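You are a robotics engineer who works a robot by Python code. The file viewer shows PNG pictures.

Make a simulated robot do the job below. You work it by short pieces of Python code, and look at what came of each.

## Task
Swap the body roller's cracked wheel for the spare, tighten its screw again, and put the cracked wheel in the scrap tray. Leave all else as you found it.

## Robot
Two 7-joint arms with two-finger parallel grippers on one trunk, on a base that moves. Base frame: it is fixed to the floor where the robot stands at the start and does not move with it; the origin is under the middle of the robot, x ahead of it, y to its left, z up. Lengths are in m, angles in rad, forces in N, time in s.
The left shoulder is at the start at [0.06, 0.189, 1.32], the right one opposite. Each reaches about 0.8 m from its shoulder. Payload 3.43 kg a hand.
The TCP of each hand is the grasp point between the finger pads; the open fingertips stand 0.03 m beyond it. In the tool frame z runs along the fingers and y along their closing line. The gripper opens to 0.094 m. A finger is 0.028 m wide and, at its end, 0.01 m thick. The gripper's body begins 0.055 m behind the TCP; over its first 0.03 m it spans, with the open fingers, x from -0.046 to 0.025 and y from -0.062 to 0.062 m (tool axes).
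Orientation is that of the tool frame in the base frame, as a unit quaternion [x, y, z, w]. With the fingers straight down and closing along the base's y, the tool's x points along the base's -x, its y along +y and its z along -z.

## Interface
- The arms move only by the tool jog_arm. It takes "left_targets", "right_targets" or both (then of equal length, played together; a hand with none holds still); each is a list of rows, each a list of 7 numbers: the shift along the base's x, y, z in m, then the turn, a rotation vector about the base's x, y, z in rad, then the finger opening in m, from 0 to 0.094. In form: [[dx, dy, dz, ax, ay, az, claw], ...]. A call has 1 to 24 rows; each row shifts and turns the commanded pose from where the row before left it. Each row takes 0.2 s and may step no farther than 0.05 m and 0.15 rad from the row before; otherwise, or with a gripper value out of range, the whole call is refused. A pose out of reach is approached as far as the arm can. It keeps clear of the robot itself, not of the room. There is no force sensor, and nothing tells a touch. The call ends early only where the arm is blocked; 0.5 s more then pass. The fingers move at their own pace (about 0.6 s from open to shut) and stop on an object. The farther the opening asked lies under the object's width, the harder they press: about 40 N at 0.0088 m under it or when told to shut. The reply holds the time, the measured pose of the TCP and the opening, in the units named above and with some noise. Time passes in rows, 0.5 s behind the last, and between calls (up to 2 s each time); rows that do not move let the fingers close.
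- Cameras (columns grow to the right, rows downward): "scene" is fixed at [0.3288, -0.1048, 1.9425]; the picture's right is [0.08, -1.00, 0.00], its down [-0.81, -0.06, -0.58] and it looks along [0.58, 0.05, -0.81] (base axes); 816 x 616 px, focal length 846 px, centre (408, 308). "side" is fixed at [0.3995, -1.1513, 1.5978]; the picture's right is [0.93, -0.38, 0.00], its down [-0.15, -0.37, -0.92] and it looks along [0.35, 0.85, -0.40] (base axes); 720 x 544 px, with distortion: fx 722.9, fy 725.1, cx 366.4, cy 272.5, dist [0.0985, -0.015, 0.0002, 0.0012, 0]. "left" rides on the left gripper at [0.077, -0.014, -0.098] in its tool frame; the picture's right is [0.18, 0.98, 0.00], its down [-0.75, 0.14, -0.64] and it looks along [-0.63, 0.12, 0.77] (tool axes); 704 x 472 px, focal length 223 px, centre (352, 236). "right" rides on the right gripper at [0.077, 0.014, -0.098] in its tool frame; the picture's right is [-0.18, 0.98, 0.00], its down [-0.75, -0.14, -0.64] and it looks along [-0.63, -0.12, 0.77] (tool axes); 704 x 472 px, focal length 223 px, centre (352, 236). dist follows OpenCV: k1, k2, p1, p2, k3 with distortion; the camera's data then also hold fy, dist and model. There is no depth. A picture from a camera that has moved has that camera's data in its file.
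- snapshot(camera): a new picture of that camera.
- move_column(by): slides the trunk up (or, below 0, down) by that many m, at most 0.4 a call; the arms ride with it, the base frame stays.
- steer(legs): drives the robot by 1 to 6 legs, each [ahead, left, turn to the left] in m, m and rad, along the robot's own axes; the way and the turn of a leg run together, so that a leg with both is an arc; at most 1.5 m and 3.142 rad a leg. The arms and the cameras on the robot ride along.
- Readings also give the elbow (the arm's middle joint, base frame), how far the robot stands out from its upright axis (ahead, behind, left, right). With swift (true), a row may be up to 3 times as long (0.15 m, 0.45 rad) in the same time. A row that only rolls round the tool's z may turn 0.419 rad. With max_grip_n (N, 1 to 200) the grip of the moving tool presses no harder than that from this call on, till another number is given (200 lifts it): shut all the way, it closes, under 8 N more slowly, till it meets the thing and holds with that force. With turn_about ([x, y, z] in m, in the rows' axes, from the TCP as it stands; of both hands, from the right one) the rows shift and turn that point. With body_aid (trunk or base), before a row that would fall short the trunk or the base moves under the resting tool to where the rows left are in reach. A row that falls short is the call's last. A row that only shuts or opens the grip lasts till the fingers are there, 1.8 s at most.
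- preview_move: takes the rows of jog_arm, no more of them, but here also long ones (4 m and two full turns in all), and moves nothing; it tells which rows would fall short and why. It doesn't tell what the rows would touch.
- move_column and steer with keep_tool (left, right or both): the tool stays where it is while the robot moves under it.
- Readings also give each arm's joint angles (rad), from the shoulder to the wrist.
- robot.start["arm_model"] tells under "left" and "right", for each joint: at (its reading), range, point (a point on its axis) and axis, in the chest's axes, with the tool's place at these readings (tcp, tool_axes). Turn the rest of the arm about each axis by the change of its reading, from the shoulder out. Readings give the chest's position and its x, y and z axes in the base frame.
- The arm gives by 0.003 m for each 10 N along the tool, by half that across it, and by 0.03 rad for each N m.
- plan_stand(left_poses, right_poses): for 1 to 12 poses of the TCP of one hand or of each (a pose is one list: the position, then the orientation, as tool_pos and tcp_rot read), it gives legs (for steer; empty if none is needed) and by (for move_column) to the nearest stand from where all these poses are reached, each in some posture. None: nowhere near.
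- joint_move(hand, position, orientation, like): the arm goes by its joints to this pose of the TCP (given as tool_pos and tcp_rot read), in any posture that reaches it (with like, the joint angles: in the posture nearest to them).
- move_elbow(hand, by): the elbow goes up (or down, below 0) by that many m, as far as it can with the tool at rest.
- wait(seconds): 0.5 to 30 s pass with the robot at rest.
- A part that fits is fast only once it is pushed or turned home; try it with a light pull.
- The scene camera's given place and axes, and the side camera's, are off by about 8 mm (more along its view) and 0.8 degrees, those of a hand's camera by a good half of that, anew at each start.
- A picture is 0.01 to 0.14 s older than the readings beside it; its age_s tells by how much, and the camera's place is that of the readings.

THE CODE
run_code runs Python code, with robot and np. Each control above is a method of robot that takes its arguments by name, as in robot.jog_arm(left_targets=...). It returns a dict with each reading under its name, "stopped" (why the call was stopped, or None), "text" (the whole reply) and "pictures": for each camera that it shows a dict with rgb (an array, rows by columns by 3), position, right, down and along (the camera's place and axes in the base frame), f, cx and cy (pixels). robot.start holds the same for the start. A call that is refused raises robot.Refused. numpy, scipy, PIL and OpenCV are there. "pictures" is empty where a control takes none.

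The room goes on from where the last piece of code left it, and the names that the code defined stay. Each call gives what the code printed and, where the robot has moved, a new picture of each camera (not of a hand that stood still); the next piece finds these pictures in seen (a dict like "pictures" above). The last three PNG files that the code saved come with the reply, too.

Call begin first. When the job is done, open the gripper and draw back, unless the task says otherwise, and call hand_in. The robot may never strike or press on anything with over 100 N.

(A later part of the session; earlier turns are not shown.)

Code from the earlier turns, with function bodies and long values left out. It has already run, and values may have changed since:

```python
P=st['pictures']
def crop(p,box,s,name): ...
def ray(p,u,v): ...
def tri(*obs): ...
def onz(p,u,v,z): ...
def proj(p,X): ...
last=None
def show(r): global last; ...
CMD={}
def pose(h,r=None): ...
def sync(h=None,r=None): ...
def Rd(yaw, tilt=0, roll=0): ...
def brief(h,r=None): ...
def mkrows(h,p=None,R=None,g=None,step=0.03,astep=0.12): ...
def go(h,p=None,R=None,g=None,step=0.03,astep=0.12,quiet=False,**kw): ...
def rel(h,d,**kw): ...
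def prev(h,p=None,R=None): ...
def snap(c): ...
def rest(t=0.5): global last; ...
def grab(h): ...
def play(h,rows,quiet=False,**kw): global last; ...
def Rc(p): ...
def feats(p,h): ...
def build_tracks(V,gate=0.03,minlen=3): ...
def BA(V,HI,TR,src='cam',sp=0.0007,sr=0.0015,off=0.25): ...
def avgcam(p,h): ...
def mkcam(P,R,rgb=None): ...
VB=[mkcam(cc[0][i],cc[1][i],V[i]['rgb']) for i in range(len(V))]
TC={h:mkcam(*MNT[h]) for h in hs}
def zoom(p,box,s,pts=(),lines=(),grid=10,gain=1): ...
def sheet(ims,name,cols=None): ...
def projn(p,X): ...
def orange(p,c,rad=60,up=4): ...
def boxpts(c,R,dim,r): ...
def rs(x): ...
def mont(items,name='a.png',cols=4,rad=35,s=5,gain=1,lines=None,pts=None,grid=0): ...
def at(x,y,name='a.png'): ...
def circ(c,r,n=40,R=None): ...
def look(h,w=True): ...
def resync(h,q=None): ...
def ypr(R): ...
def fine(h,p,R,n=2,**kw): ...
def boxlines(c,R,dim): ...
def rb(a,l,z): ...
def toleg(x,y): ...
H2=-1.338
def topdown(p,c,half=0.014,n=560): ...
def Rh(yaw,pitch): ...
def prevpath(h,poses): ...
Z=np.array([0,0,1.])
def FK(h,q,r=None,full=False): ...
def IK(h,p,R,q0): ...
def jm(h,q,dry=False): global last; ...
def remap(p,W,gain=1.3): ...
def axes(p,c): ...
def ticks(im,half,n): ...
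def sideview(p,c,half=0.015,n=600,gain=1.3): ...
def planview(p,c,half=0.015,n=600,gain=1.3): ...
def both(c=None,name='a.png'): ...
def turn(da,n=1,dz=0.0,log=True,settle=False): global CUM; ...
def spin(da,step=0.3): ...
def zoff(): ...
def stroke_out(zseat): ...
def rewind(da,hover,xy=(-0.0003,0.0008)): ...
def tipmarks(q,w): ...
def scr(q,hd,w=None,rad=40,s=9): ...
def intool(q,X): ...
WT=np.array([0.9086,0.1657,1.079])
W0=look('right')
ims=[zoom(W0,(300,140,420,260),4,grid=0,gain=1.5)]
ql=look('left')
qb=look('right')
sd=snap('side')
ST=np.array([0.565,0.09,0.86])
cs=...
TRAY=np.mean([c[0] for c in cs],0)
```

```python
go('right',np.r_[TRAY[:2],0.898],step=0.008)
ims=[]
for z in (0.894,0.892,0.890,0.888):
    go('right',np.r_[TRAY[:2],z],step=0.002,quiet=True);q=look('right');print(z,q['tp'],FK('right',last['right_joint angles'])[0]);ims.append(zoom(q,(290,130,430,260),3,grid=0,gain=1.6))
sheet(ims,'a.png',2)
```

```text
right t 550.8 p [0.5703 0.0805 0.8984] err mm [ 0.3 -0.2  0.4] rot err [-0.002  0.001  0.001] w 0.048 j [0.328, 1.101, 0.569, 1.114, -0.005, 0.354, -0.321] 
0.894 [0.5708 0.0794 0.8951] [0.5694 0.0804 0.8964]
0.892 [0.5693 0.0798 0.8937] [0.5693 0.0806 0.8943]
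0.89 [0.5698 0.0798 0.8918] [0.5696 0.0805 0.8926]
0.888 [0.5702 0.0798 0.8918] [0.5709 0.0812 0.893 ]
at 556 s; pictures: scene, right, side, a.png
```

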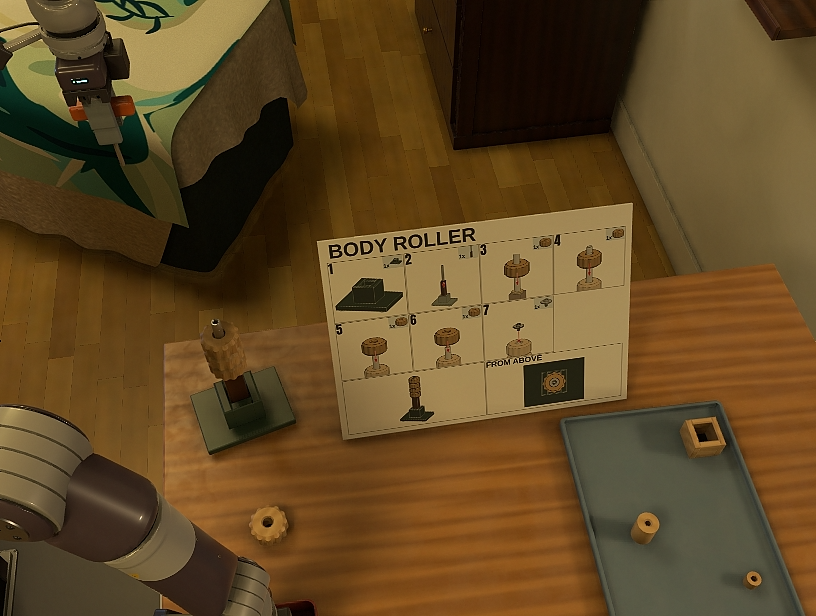

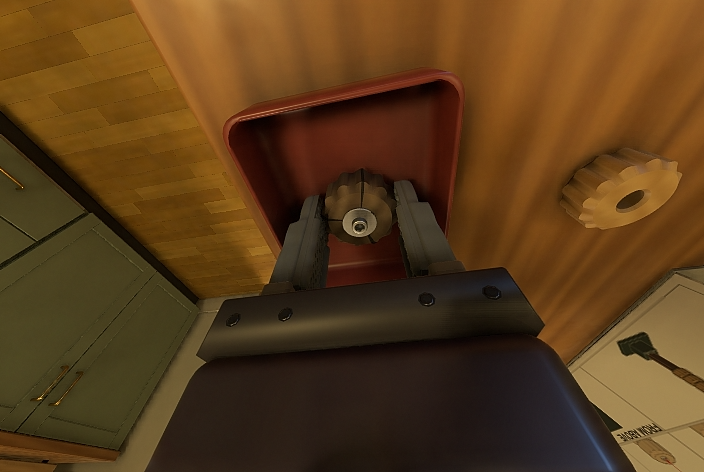

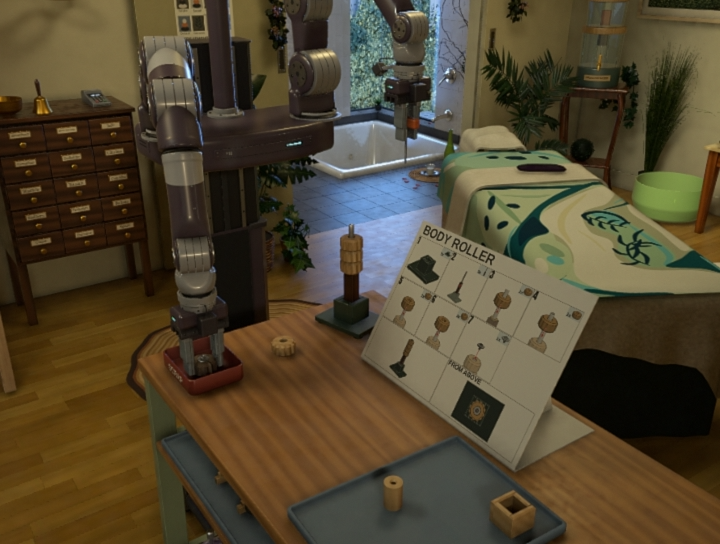

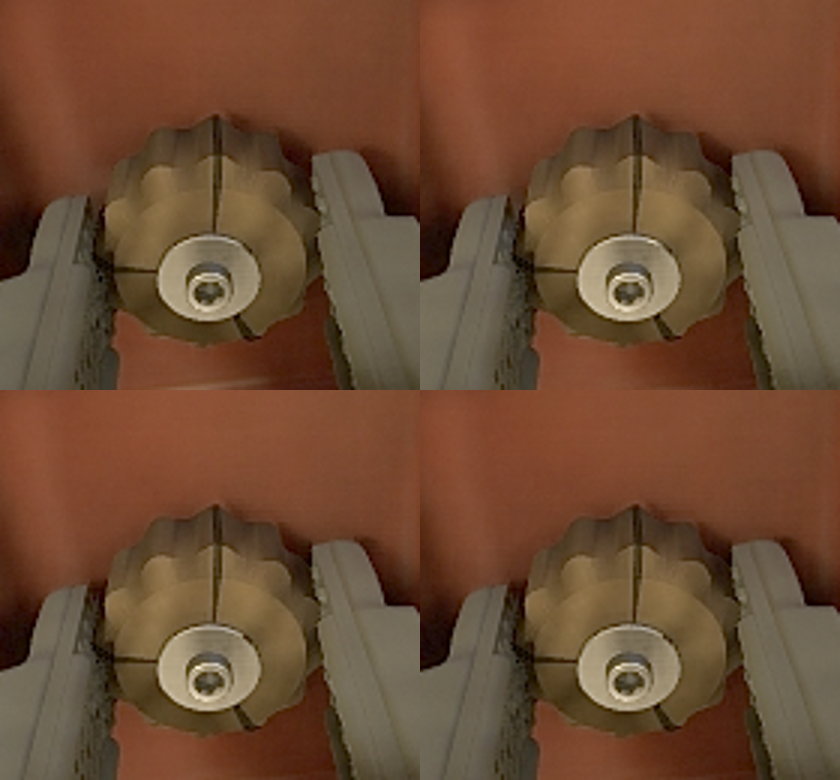

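```python
rel('right',[0,0,0.002],quiet=True)
go('right',g=0.057);rest()
rel('right',[0,0,0.035],step=0.008);t1=look('right')
go('right',np.r_[TRAY[:2],1.0],g=0.07)
go('right',[0.75,0.12,1.14])
SHT=np.array([0.9086,0.1657,1.0805])
go('right',SHT+0.05*Z);vs=[look('right')]
for dy in (1.57,-1.57):
    go('right',R=Rd(H2+dy/2),quiet=True);go('right',R=Rd(H2+dy),quiet=True);vs.append(look('right'));go('right',R=Rd(H2),quiet=True)
vs.append(look('right'))
mont([(q,SHT) for q in vs],'a.png',2,24,12,gain=1.5)
mont([(t1,(358,200))],'b.png',1,60,5,gain=1.5)
```

```text
right t 557.2 p [0.5697 0.0803 0.8917] err mm [-0.3 -0.4  1.7] rot err [0.003 0.    0.001] w 0.057 j [0.328, 1.133, 0.559, 1.087, 0.0, 0.363, -0.328] 
right t 559.1 p [0.5704 0.0805 0.926 ] err mm [ 0.4 -0.2  1. ] rot err [0.003 0.    0.001] w 0.057 j [0.33, 1.012, 0.578, 1.175, 0.0, 0.379, -0.328] 
right t 560.7 p [0.5729 0.0804 1.    ] err mm [ 2.9 -0.3  0. ] rot err [ 0.    -0.     0.001] w 0.07 j [0.326, 0.785, 0.579, 1.325, 0.0, 0.449, -0.326] 
right t 563.1 p [0.7496 0.1188 1.1392] err mm [-0.4 -1.2 -0.8] rot err [ 0.    -0.     0.001] w 0.07 j [-0.113, 0.421, 0.511, 1.539, -0.002, 0.668, 0.115] 
right t 564.9 p [0.9099 0.167  1.1299] err mm [ 1.3  1.3 -0.6] rot err [-0.     0.003  0.001] w 0.07 j [-0.49, 0.576, 0.449, 1.367, -0.003, 0.75, 0.492]
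at 580 s; pictures: scene, right, side, a.png, b.png
```

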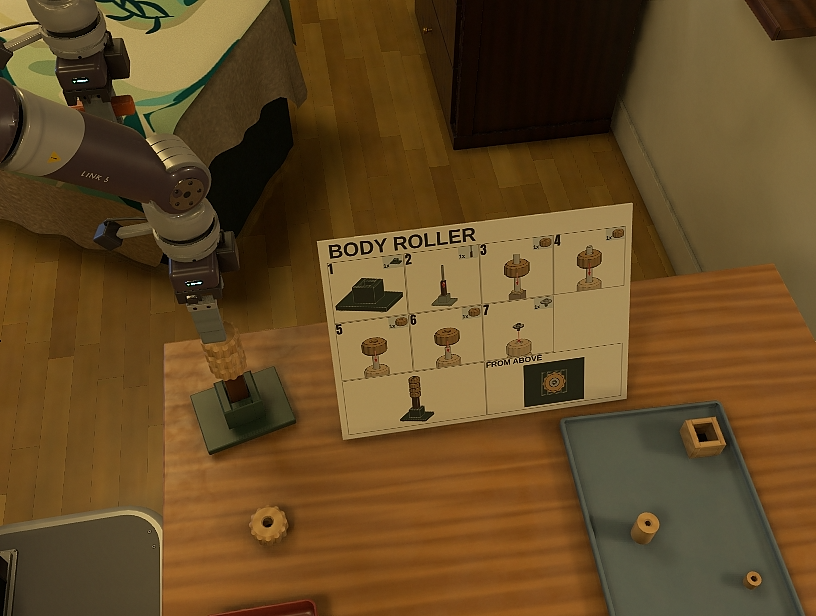

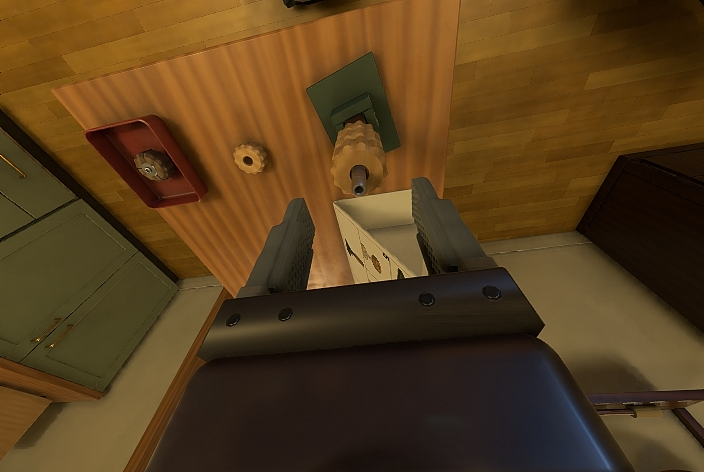

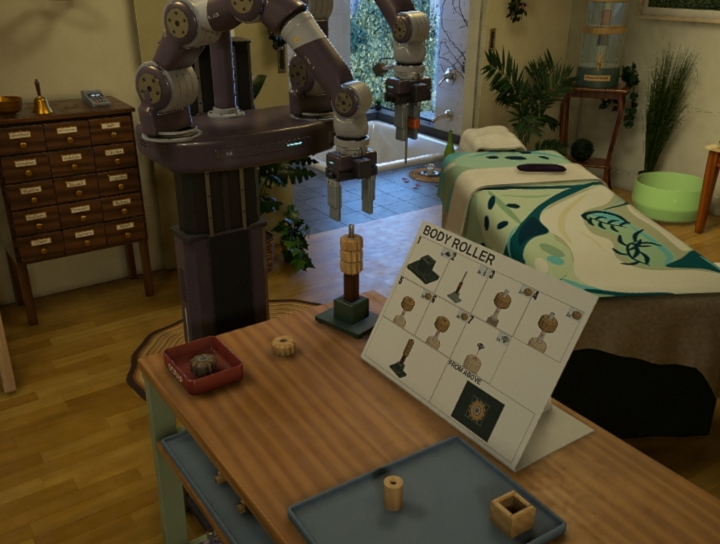

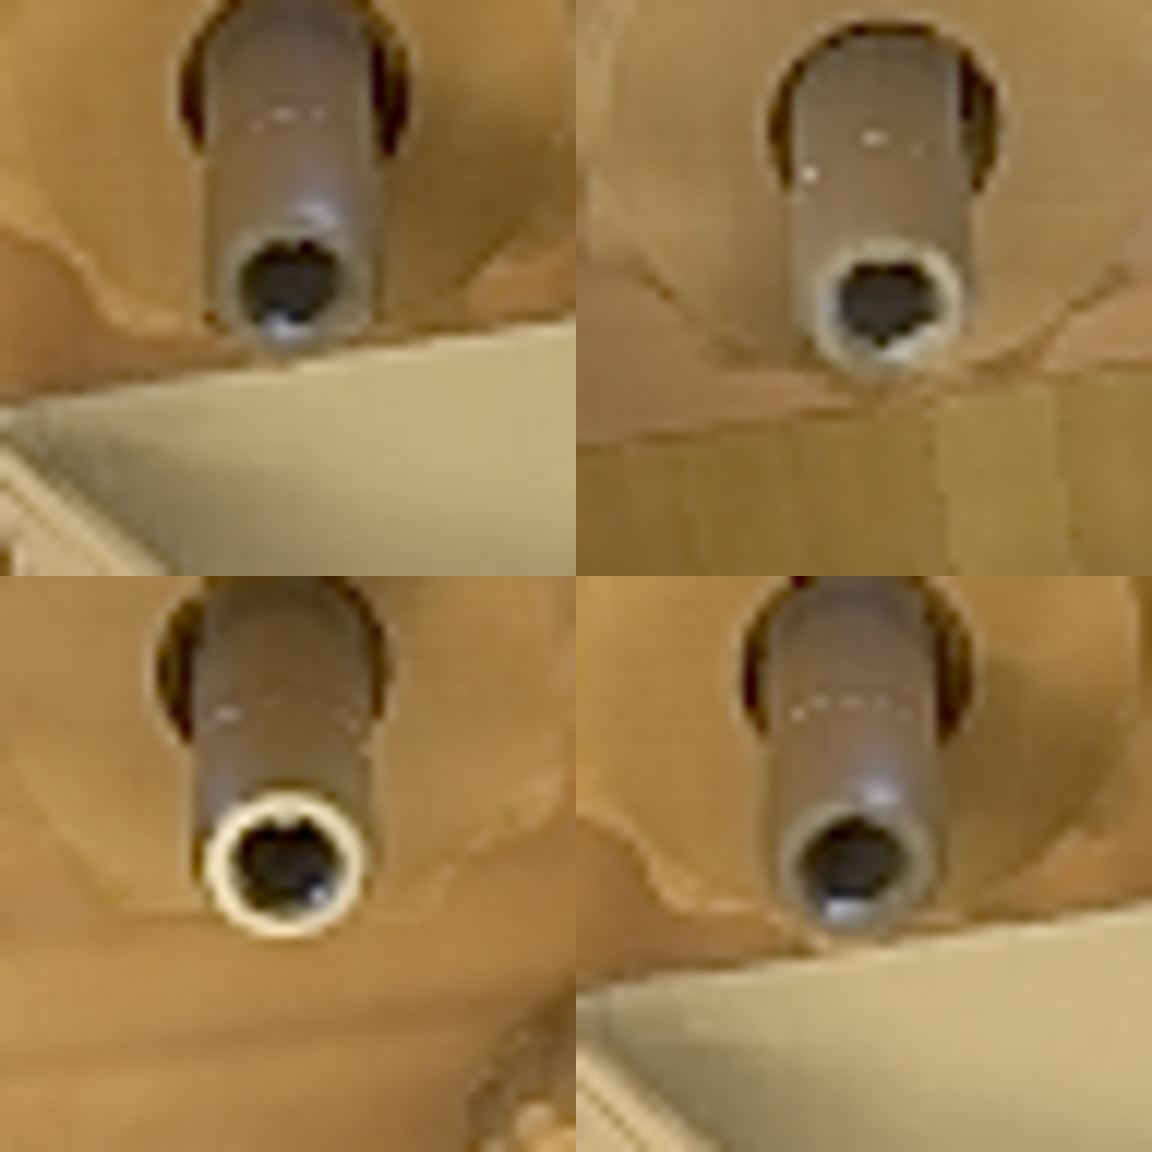

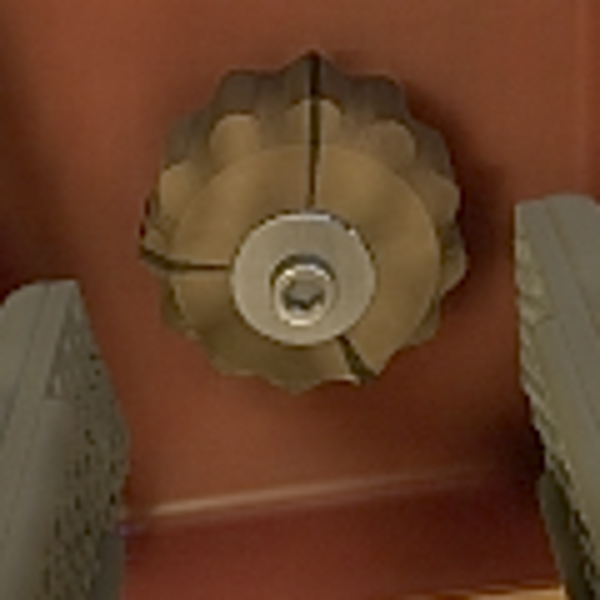

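```python
SHT,e=tri(*[at(x,y) for x,y in [(291,287),(886,306),(284,865),(855,866)]]);print(SHT,e)
go('right',[0.76,0.11,1.13])
SP2=np.array([0.7353,0.0999,0.8757])
go('right',SP2+0.08*Z);u1=look('right')
u2=fine('right',SP2+0.04*Z,Rd(H2),step=0.012)
mont([(u1,SP2),(u2,SP2)],'a.png',2,45,7,gain=1.3,lines=[circ(SP2,.0075),circ(SP2,.02)])
```

```text
[0.9086 0.1666 1.0818] [0.0002, 0.0004, 0.0004, 0.0007]
right t 581.9 p [0.7589 0.111  1.1313] err mm [-1.1  1.   1.3] rot err [-0.     0.003  0.001] w 0.07 j [-0.127, 0.471, 0.504, 1.487, -0.005, 0.677, 0.134] 
right t 583.6 p [0.7354 0.1018 0.9548] err mm [ 0.1  1.9 -0.9] rot err [0.001 0.004 0.001] w 0.07 j [-0.066, 0.909, 0.595, 1.244, -0.012, 0.391, 0.08] 
right at [0.7361 0.0997 0.9166] err [ 0.8 -0.2  0.9] yaw,lean [-1.3365  0.0032 -0.0018]
at 588 s; pictures: scene, right, side, a.png
```

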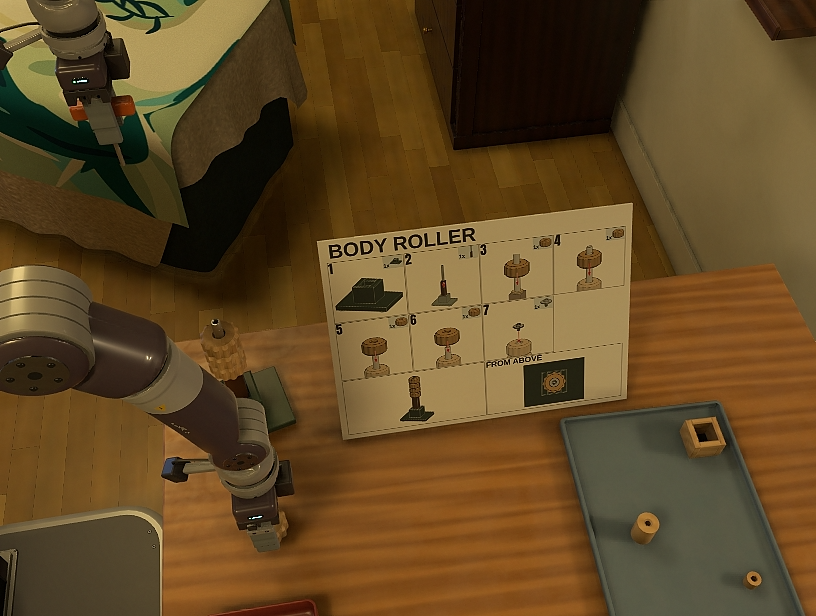

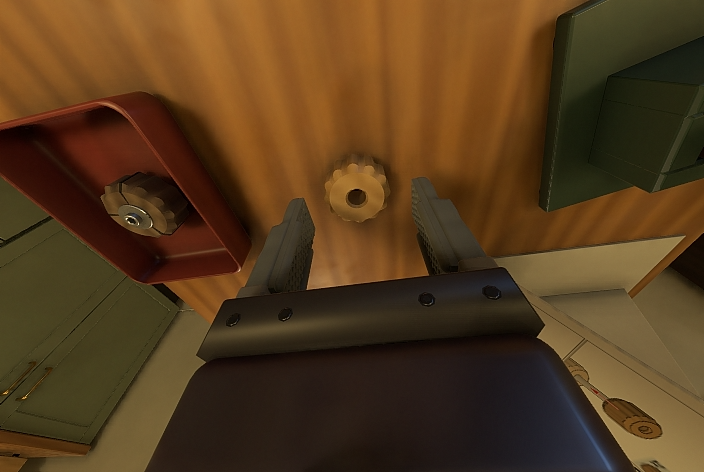

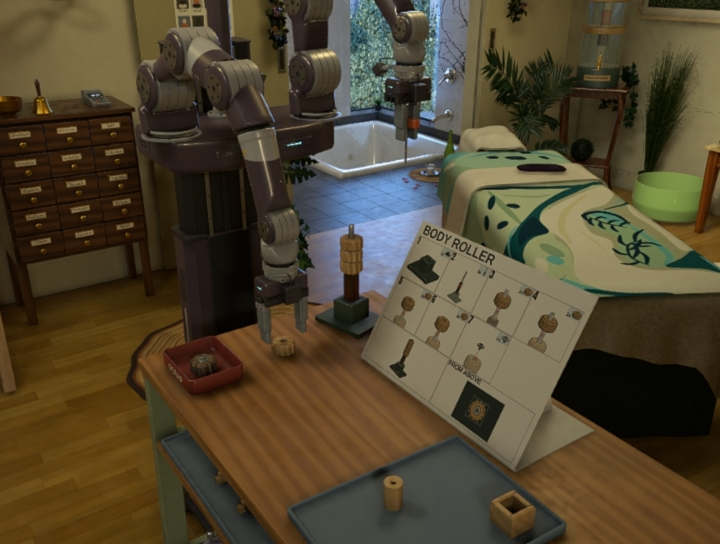

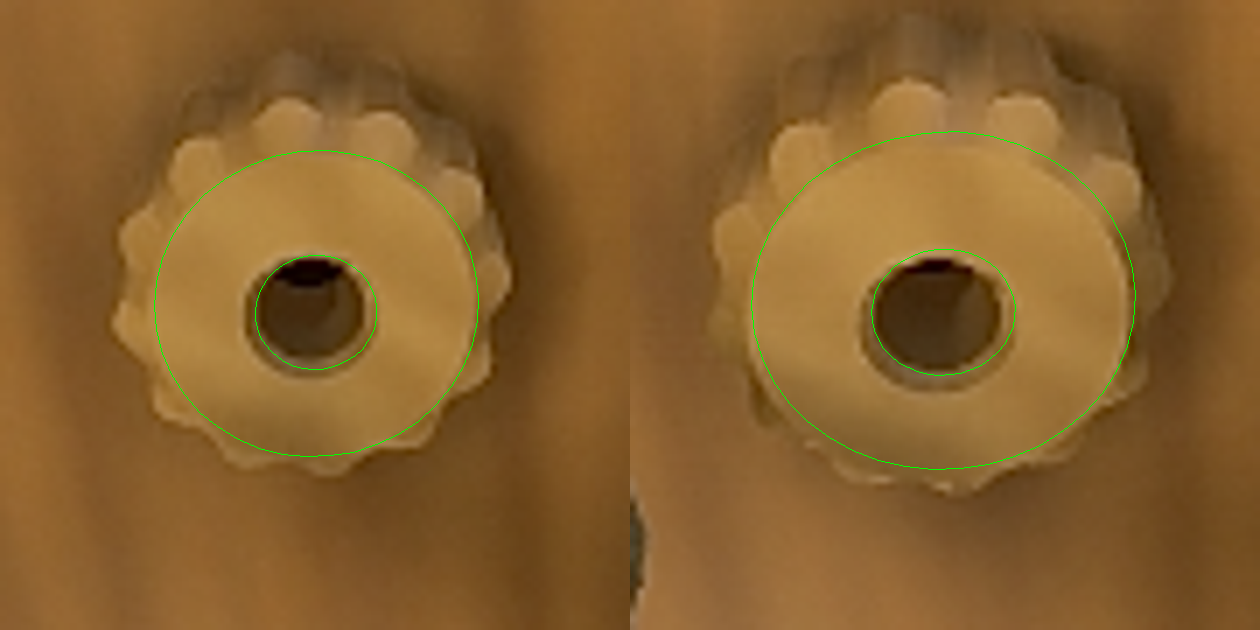

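```python
SP2=np.array([0.7349,0.0993,0.8757])
u3=fine('right',SP2+0.0118*Z,Rd(H2),step=0.008)
go('right',g=0.056);go('right',g=0.0,max_grip_n=7);go('right',g=0.0,max_grip_n=15);u4=look('right');print(intool(u4,SP2))
rel('right',[0,0,0.04],step=0.01);go('right',[0.75,0.105,1.15]);go('right',SHT+0.068*Z,step=0.025)
u5=fine('right',SHT+0.053*Z,Rd(H2),step=0.006)
def tcam(q): 
    c=dict(TC[q['h']]);c['rgb']=q['rgb'];return c
mont([(tcam(u5),[0,0,0.012])],'a.png',1,50,8,gain=1.3,lines=[circ([0,0,0.012],.0083),circ([0,0,0.012],.02)])
mont([(u5,SHT-0.02*Z)],'b.png',1,60,7,gain=1.3,lines=[circ(SHT-0.0285*Z,.0083),circ(SHT-0.0285*Z,.02)])
```

```text
right at [0.7338 0.0979 0.8882] err [-1.1 -1.4  0.7] yaw,lean [-1.3458  0.0016  0.0013]
right t 592.7 p [0.7348 0.0978 0.8889] err mm [-0.1 -1.5  1.4] rot err [ 0.004 -0.001 -0.007] w 0.0579 j [-0.061, 1.136, 0.567, 1.082, 0.007, 0.36, 0.066] 
right t 593.7 p [0.7346 0.0982 0.8892] err mm [-0.3 -1.1  1.7] rot err [ 0.002 -0.001 -0.007] w 0.0496 j [-0.061, 1.134, 0.569, 1.084, 0.005, 0.354, 0.066] 
right t 594.6 p [0.7348 0.0979 0.8892] err mm [-0.1 -1.4  1.7] rot err [ 0.003 -0.002 -0.007] w 0.0494 j [-0.061, 1.136, 0.567, 1.082, 0.009, 0.358, 0.063] 
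[ 0.9  0.1 12.9]
right t 596.5 p [0.7336 0.0983 0.9261] err mm [-1.3 -1.  -1.4] rot err [ 0.002 -0.001 -0.007] w 0.0494 j [-0.061, 1.0, 0.588, 1.18, 0.007, 0.374, 0.066] 
right t 598.9 p [0.7486 0.102  1.1485] err mm [-1.4 -3.  -1.5] rot err [ 0.003 -0.002 -0.006] w 0.0494 j [-0.096, 0.449, 0.483, 1.482, 0.005, 0.726, 0.101] 
right t 600.9 p [0.9097 0.1665 1.1508] err mm [ 1.1 -0.1  1. ] rot err [ 0.005  0.003 -0.009] w 0.0494 j [-0.489, 0.543, 0.433, 1.368, 0.002, 0.801, 0.499] 
right at [0.9077 0.1663 1.1347] err [-1.  -0.2 -0.1] yaw,lean [-1.3364 -0.0044 -0.0024]
at 604 s; pictures: scene, right, side, a.png, b.png
```

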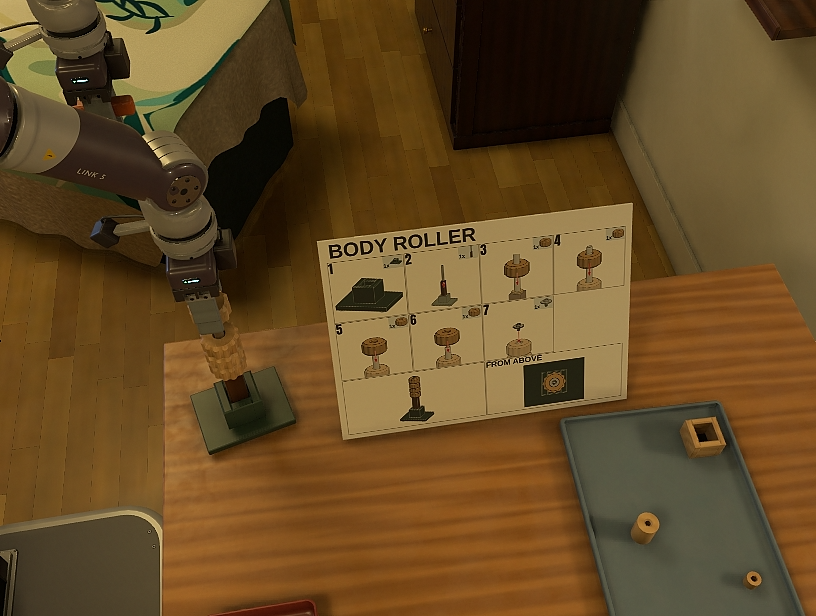

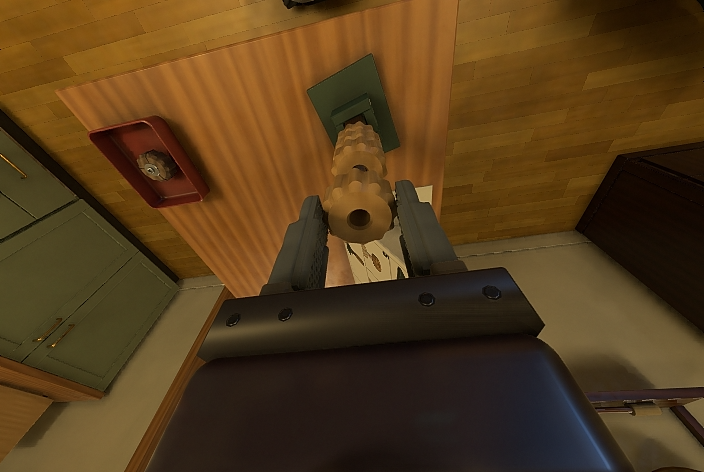

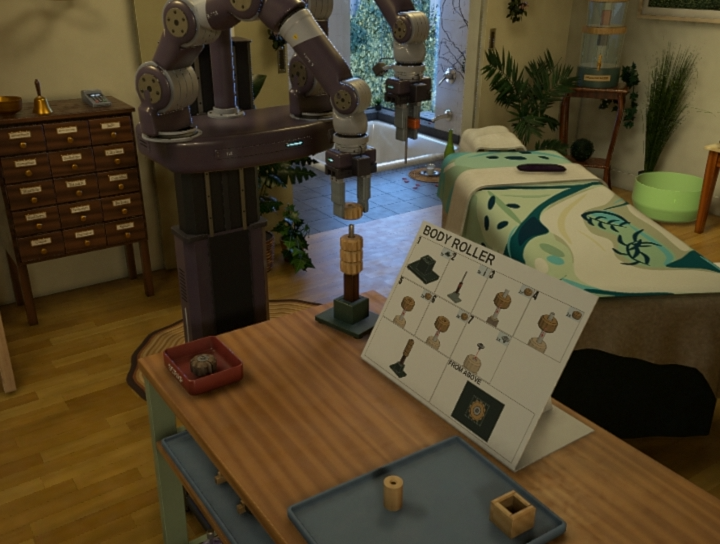

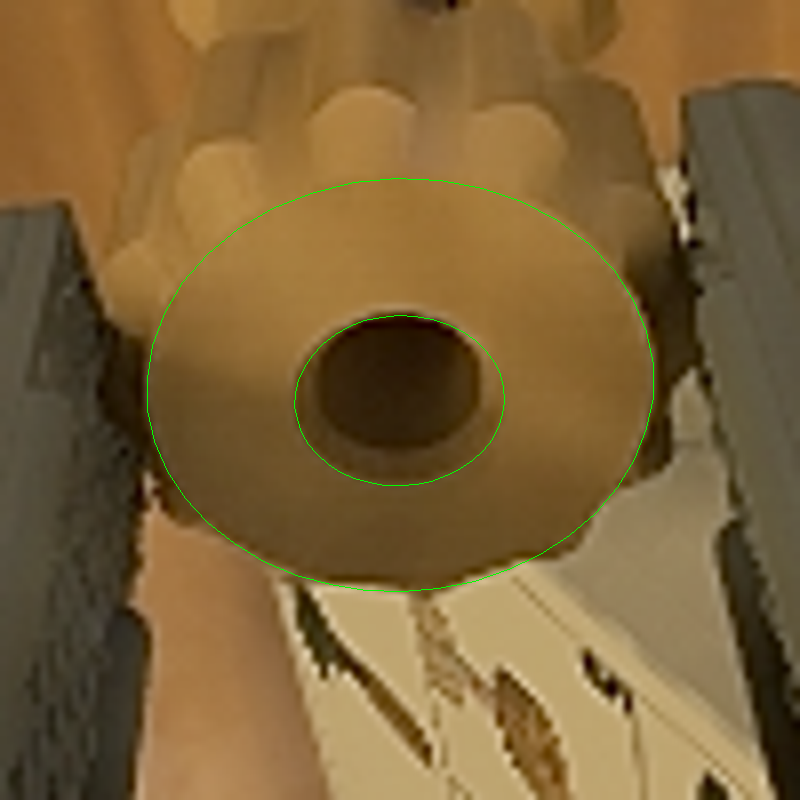

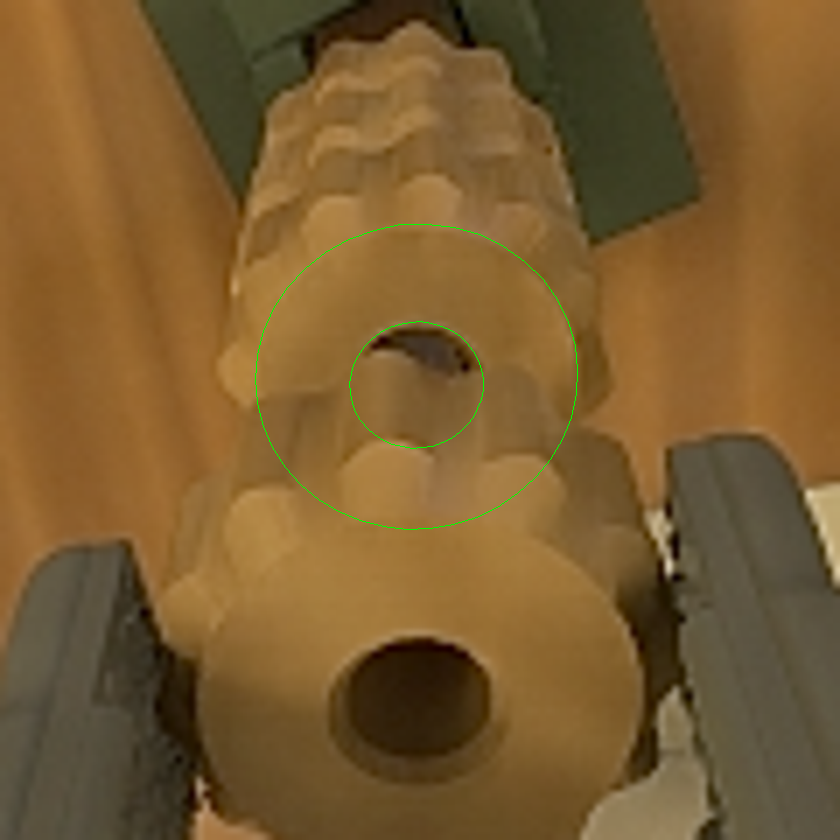

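```python
ims=[]
for z in (1.123,1.114,1.105,1.096,1.0925,1.0905):
    go('right',[SHT[0]+0.0004,SHT[1]-0.0002,z],step=0.003,quiet=True);q=look('right');e=(q['tp']-CMD['right'][0])*1e3;print(z,e);ims.append(zoom(q,(300,130,420,260),3,grid=0,gain=1.4))
    if e[2]>2.5: break
sheet(ims,'a.png',3)
```

```text
1.123 [-0.553   0.3525  0.7514]
1.114 [-0.6934 -0.0383  0.109 ]
1.105 [-0.7263 -0.3233  0.0034]
1.096 [ 0.7496  0.6091 -1.1229]
1.0925 [0.2982 0.2677 0.2065]
1.0905 [1.0818 0.4884 0.4993]
at 613 s; pictures: scene, right, side, a.png
```

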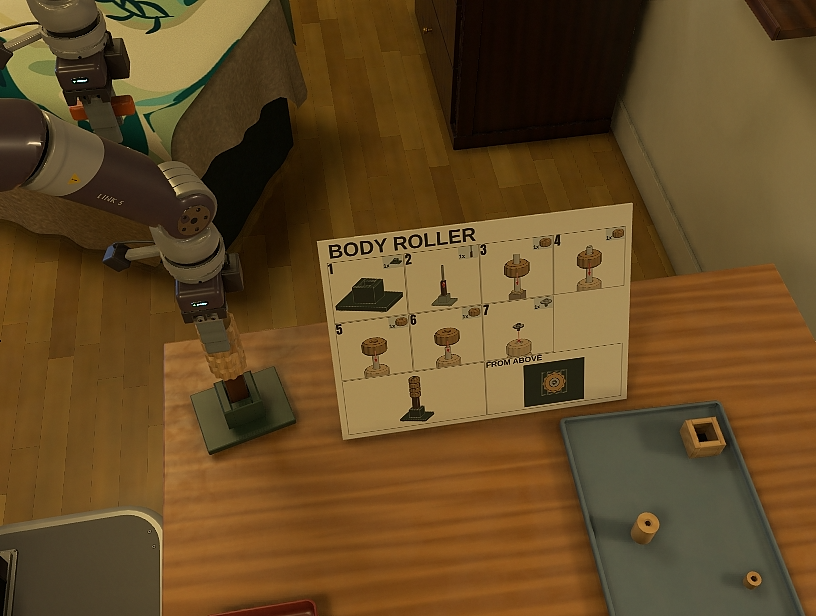

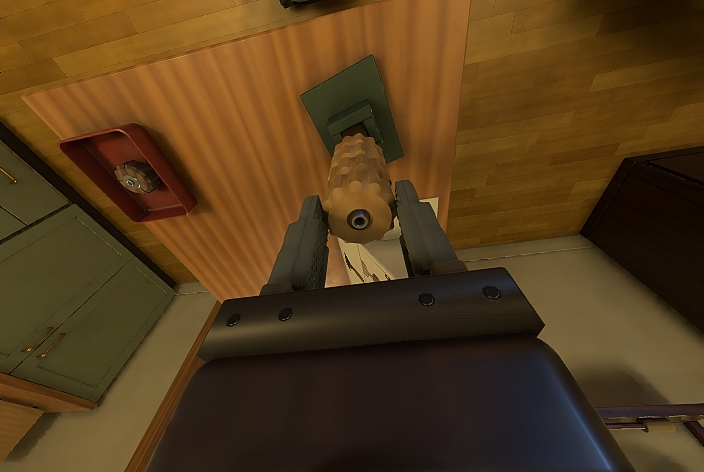

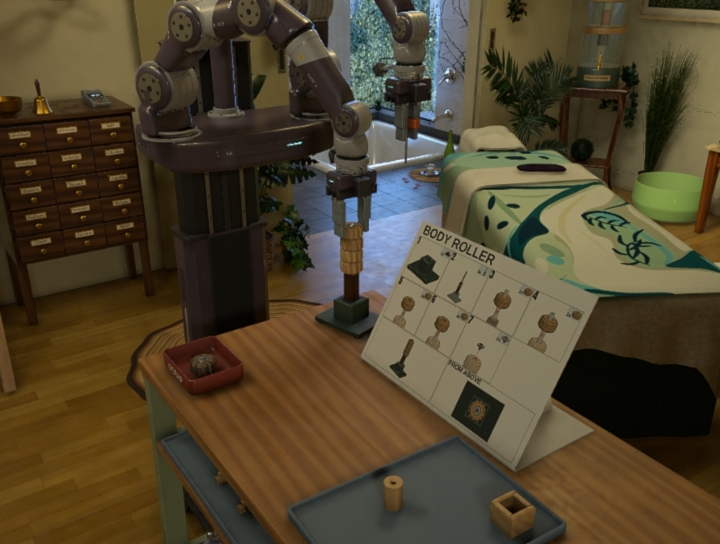

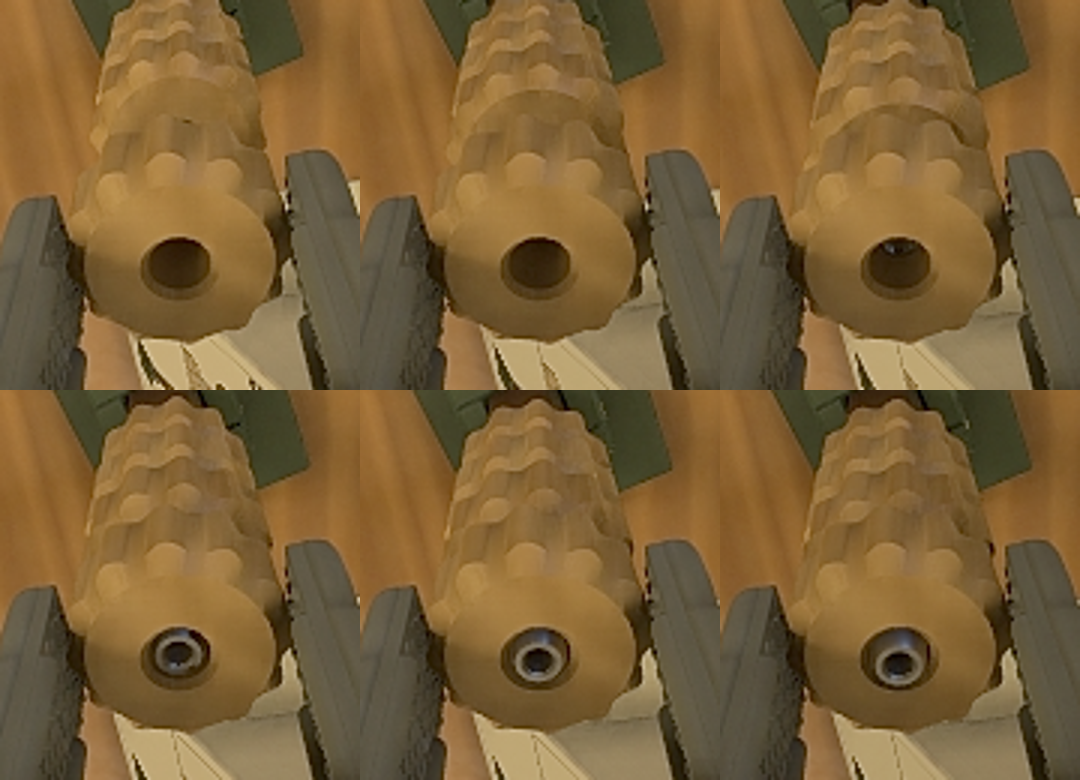

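```python
rel('right',[0,0,-0.002],step=0.001,quiet=True);q=look('right');print((q['tp']-CMD['right'][0])*1e3,q['tp'])
rel('right',[0,0,0.0015],quiet=True)
go('right',g=0.058);rest();go('right',g=0.07)
go('right',SHT+0.045*Z,step=0.008);vs=[look('right')]
for dy in (1.57,-1.57):
    go('right',R=Rd(H2+dy/2),quiet=True);go('right',R=Rd(H2+dy),quiet=True);vs.append(look('right'));go('right',R=Rd(H2),quiet=True)
vs.append(look('right'));VSH=vs
mont([(q,SHT) for q in vs],'a.png',2,24,12,gain=1.5)
```

```text
[ 0.0558 -0.2356  2.3133] [0.9091 0.1661 1.0908]
right t 616.2 p [0.9096 0.1672 1.0899] err mm [ 0.6  0.8 -0.1] rot err [0.004 0.002 0.003] w 0.0579 j [-0.487, 0.651, 0.483, 1.333, 0.0, 0.675, 0.489] 
right t 617.4 p [0.9098 0.167  1.09  ] err mm [ 0.8  0.6 -0. ] rot err [0.006 0.001 0.003] w 0.0699 j [-0.487, 0.653, 0.482, 1.332, 0.0, 0.679, 0.489] 
right t 618.8 p [0.9083 0.1658 1.1267] err mm [-0.3 -0.8 -0.1] rot err [0.004 0.002 0.003] w 0.0699 j [-0.487, 0.581, 0.456, 1.36, 0.0, 0.749, 0.489]
at 634 s; pictures: scene, right, side, a.png
```

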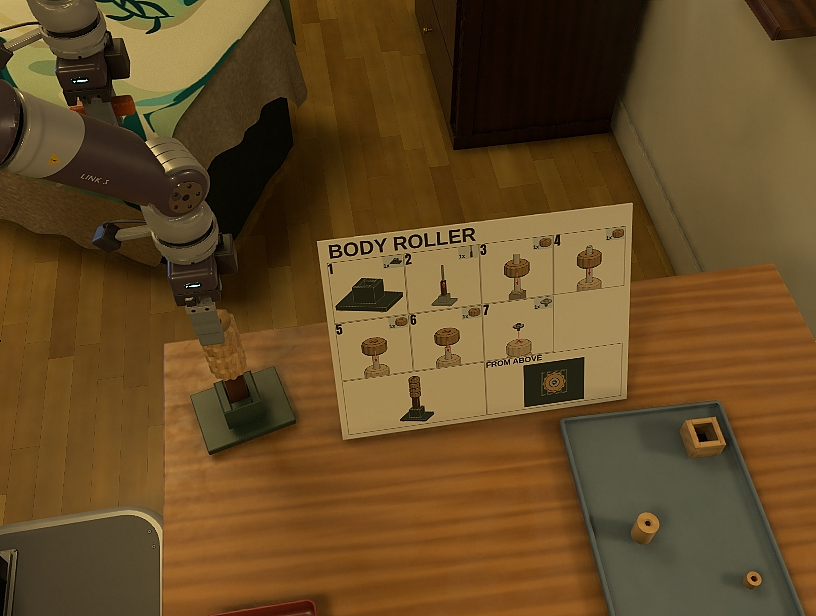

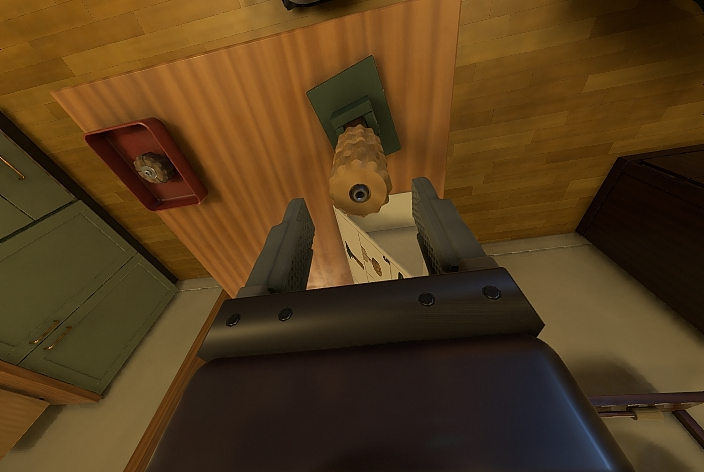

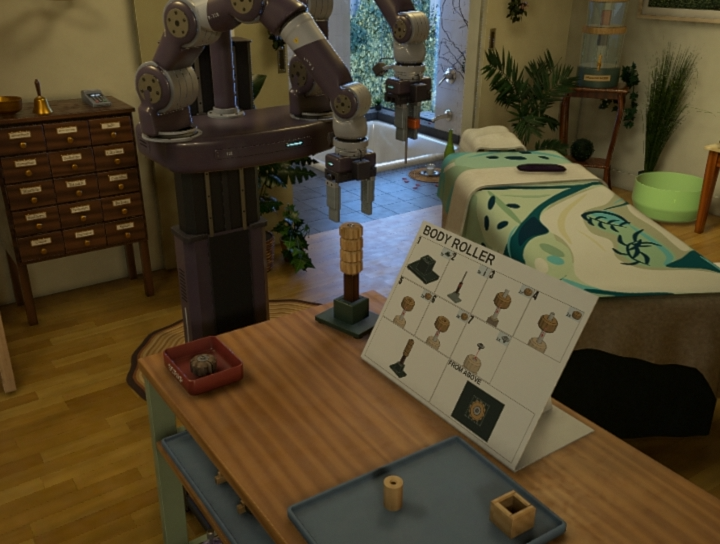

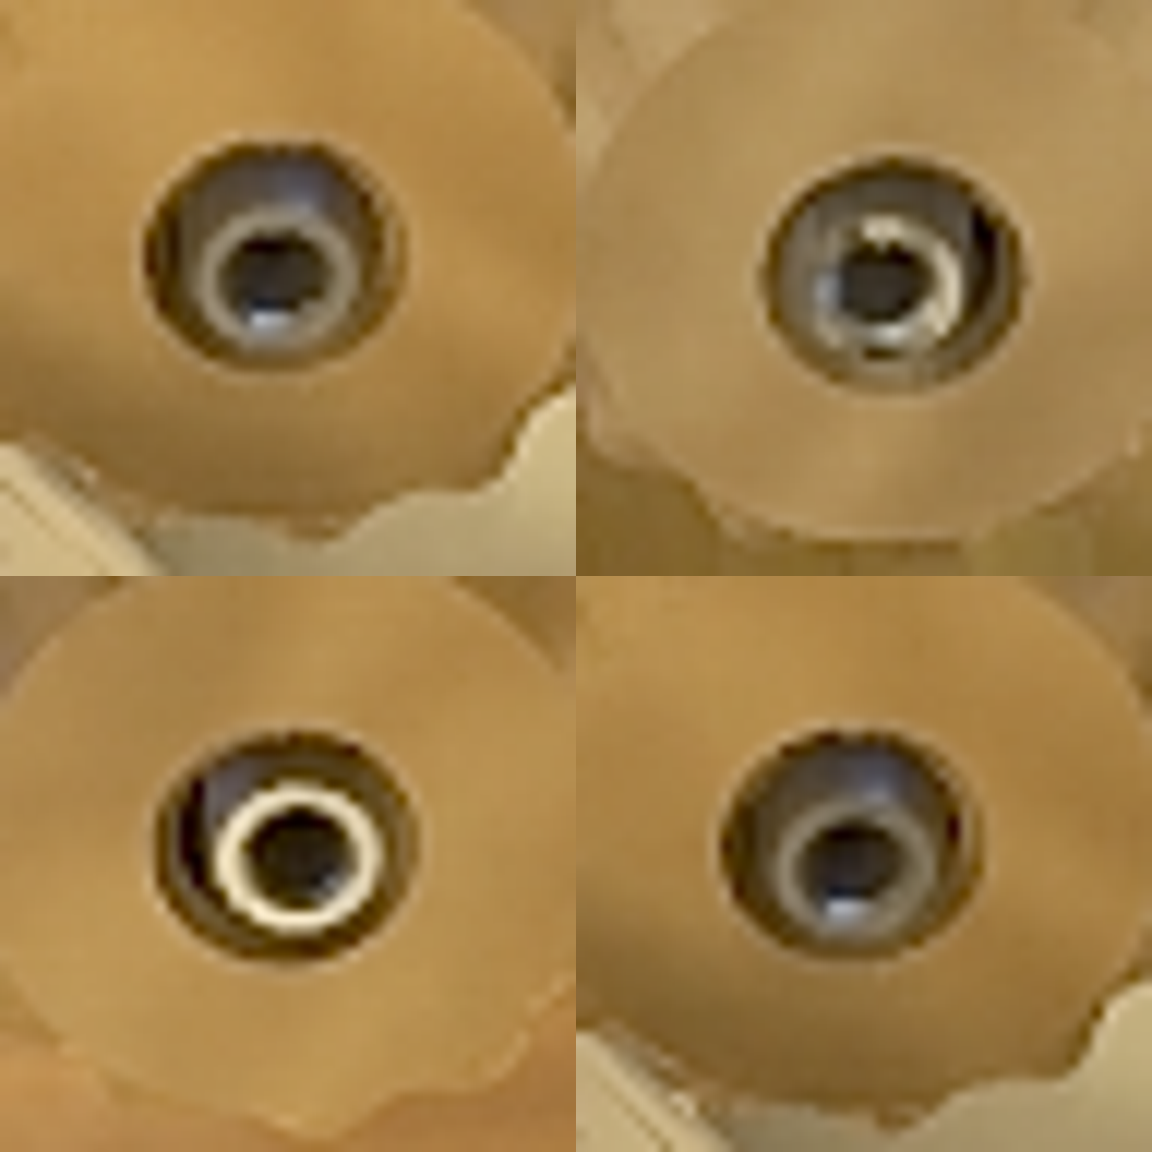

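```python
SHT2,e=tri(*[at(x,y) for x,y in [(277,279),(885,284),(298,857),(856,868)]]);print(SHT2,e)
print('wheel top',tri(*[at(x,y) for x,y in [(274,257),(893,276),(287,848),(853,846)]]))
go('right',[0.78,0.13,1.135],g=0.03)
HD2=np.array([0.5700,0.0799,0.8865])
go('right',HD2+0.10*Z);go('right',HD2+0.042*Z,step=0.015);vs=[look('right')]
for dy in (1.57,-1.57):
    go('right',R=Rd(H2+dy/2),quiet=True);go('right',R=Rd(H2+dy),quiet=True);vs.append(look('right'));go('right',R=Rd(H2),quiet=True)
vs.append(look('right'))
mont([(q,HD2) for q in vs],'a.png',2,24,12,gain=1.5)
```

```text
[0.9084 0.1667 1.0814] [0.0003, 0.0009, 0.0006, 0.0006]
wheel top (array([0.9083, 0.1674, 1.08  ]), [0.0004, 0.0007, 0.0006, 0.0006])
right t 636.1 p [0.7817 0.1304 1.1344] err mm [ 1.7  0.4 -0.6] rot err [0.003 0.    0.004] w 0.0461 j [-0.19, 0.433, 0.522, 1.524, 0.002, 0.665, 0.188] 
right t 639.1 p [0.5704 0.0784 0.9859] err mm [ 0.4 -1.5 -0.6] rot err [0.001 0.002 0.008] w 0.0303 j [0.328, 0.826, 0.588, 1.288, -0.007, 0.44, -0.325] 
right t 640.4 p [0.5692 0.08   0.9283] err mm [-0.8  0.1 -0.2] rot err [0.001 0.002 0.008] w 0.0303 j [0.33, 0.998, 0.586, 1.173, -0.007, 0.382, -0.326]
at 656 s; pictures: scene, right, side, a.png
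```

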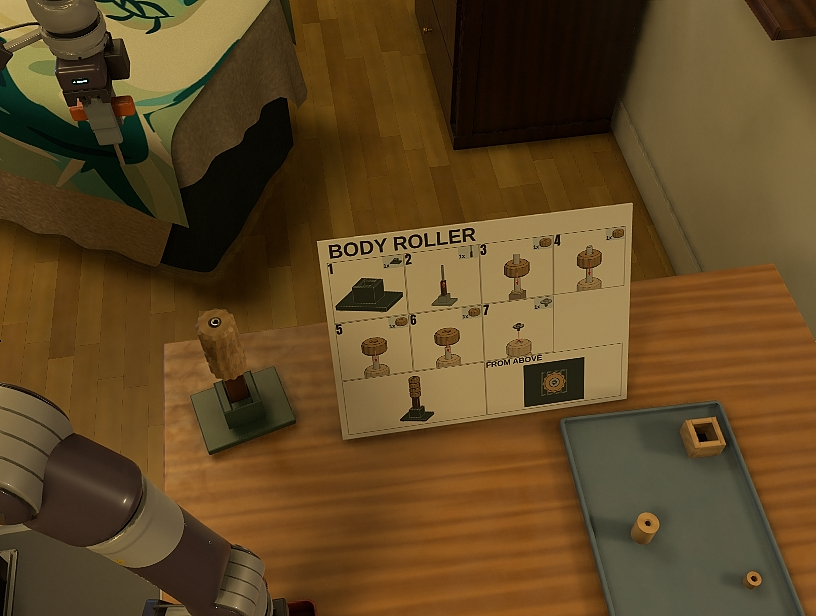

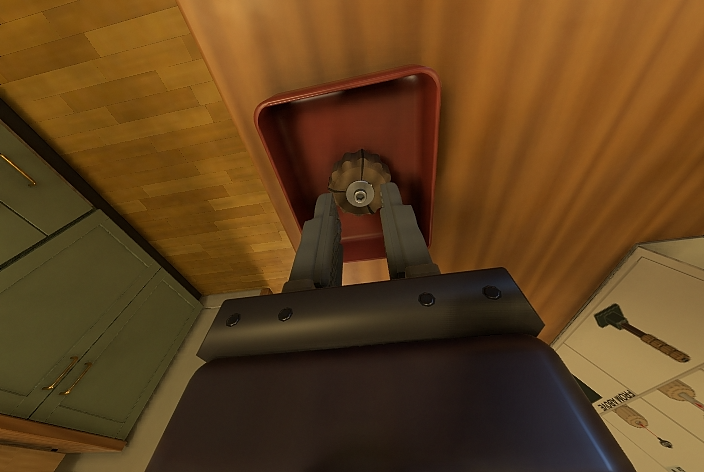

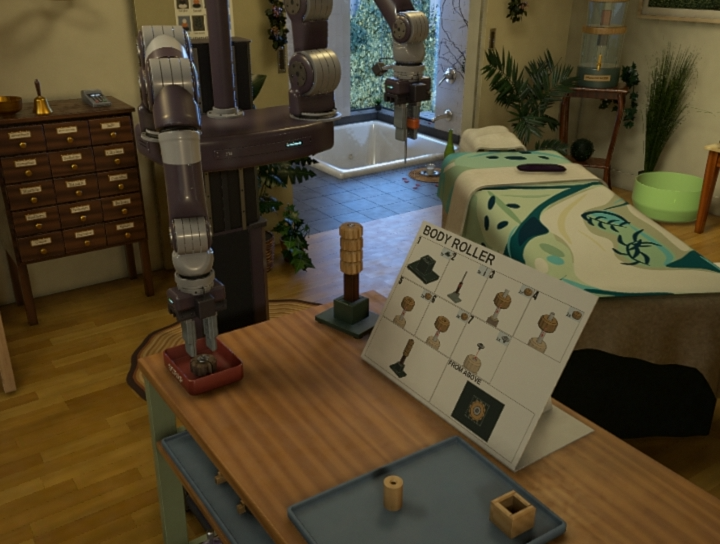

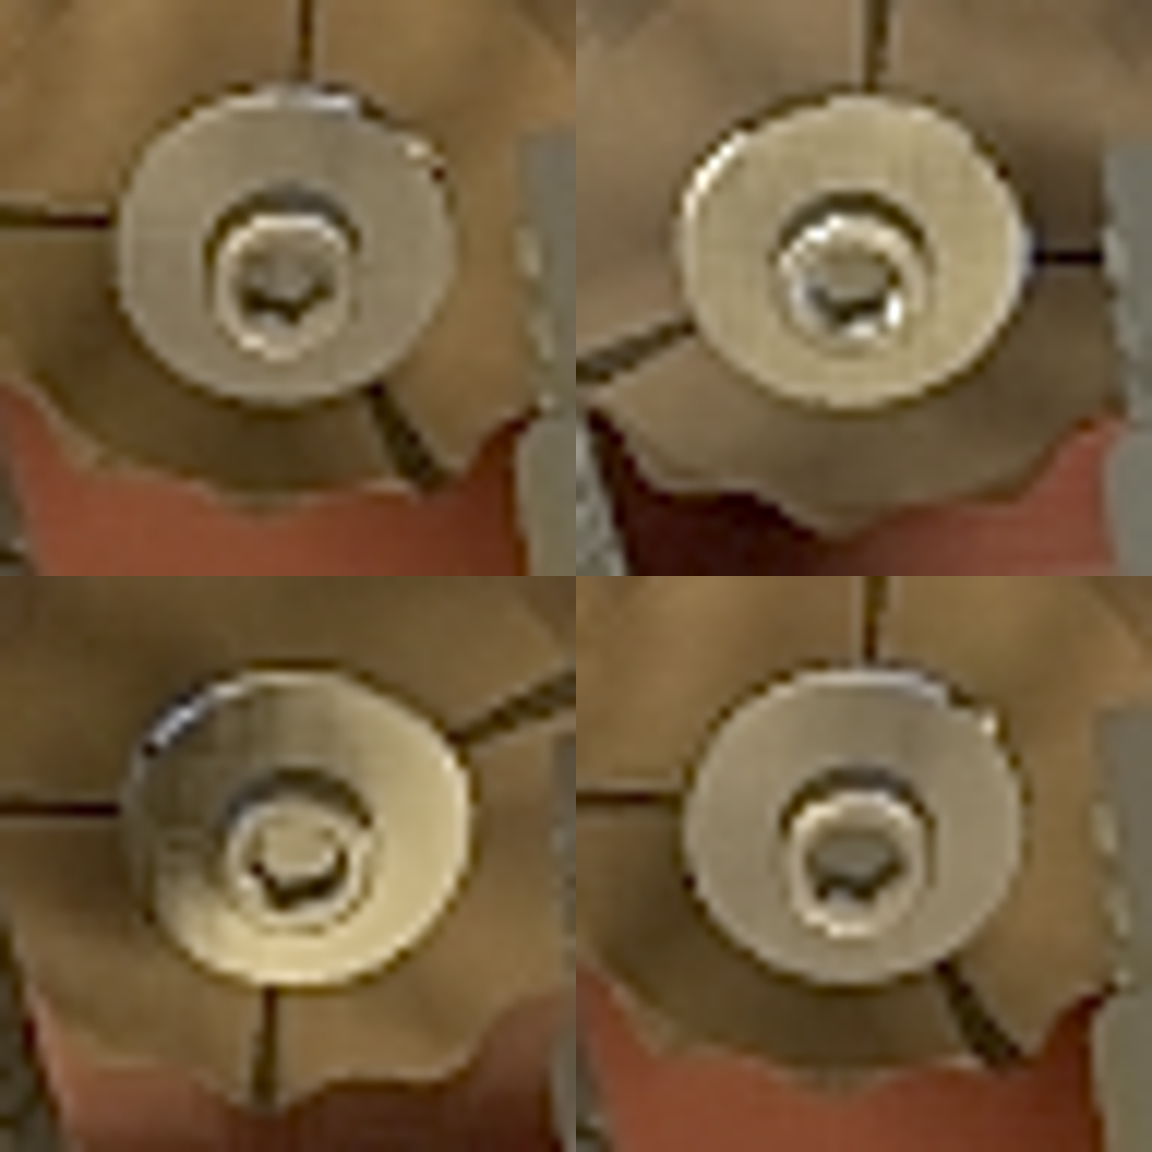

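```python
HD2,e=tri(*[at(x,y) for x,y in [(283,286),(851,285),(298,863),(855,863)]]);print(HD2,e)
go('right',g=0.018,quiet=True)
q=fine('right',HD2+0.034*Z,Rd(H2),step=0.004)
ims=[scr(q,HD2,0.018,30,6)]
for d in (0.005,0.002,0.0012):
    rel('right',[0,0,-d],step=0.002,quiet=True);q=look('right');print(intool(q,HD2),(q['tp']-CMD['right'][0])*1e3,FK('right',last['right_joint angles'])[0]);ims.append(scr(q,HD2,0.018,30,6))
sheet(ims,'a.png')
```

```text
[0.5697 0.0794 0.8859] [0.0002, 0.0004, 0.0004, 0.0004]
right at [0.5692 0.0802 0.9207] err [-0.5  0.9  0.8] yaw,lean [-1.3361 -0.      0.002 ]
[-0.8  0.2 28.7] [-0.3855  0.7211 -0.2675] [0.5684 0.0829 0.9162]
[-0.  -0.2 27. ] [0.2266 0.0604 0.0035] [0.5693 0.0831 0.9145]
[-0.9 -1.2 27.2] [1.0033 1.1298 1.3771] [0.5692 0.082  0.9135]
at 664 s; pictures: scene, right, side, a.png
```

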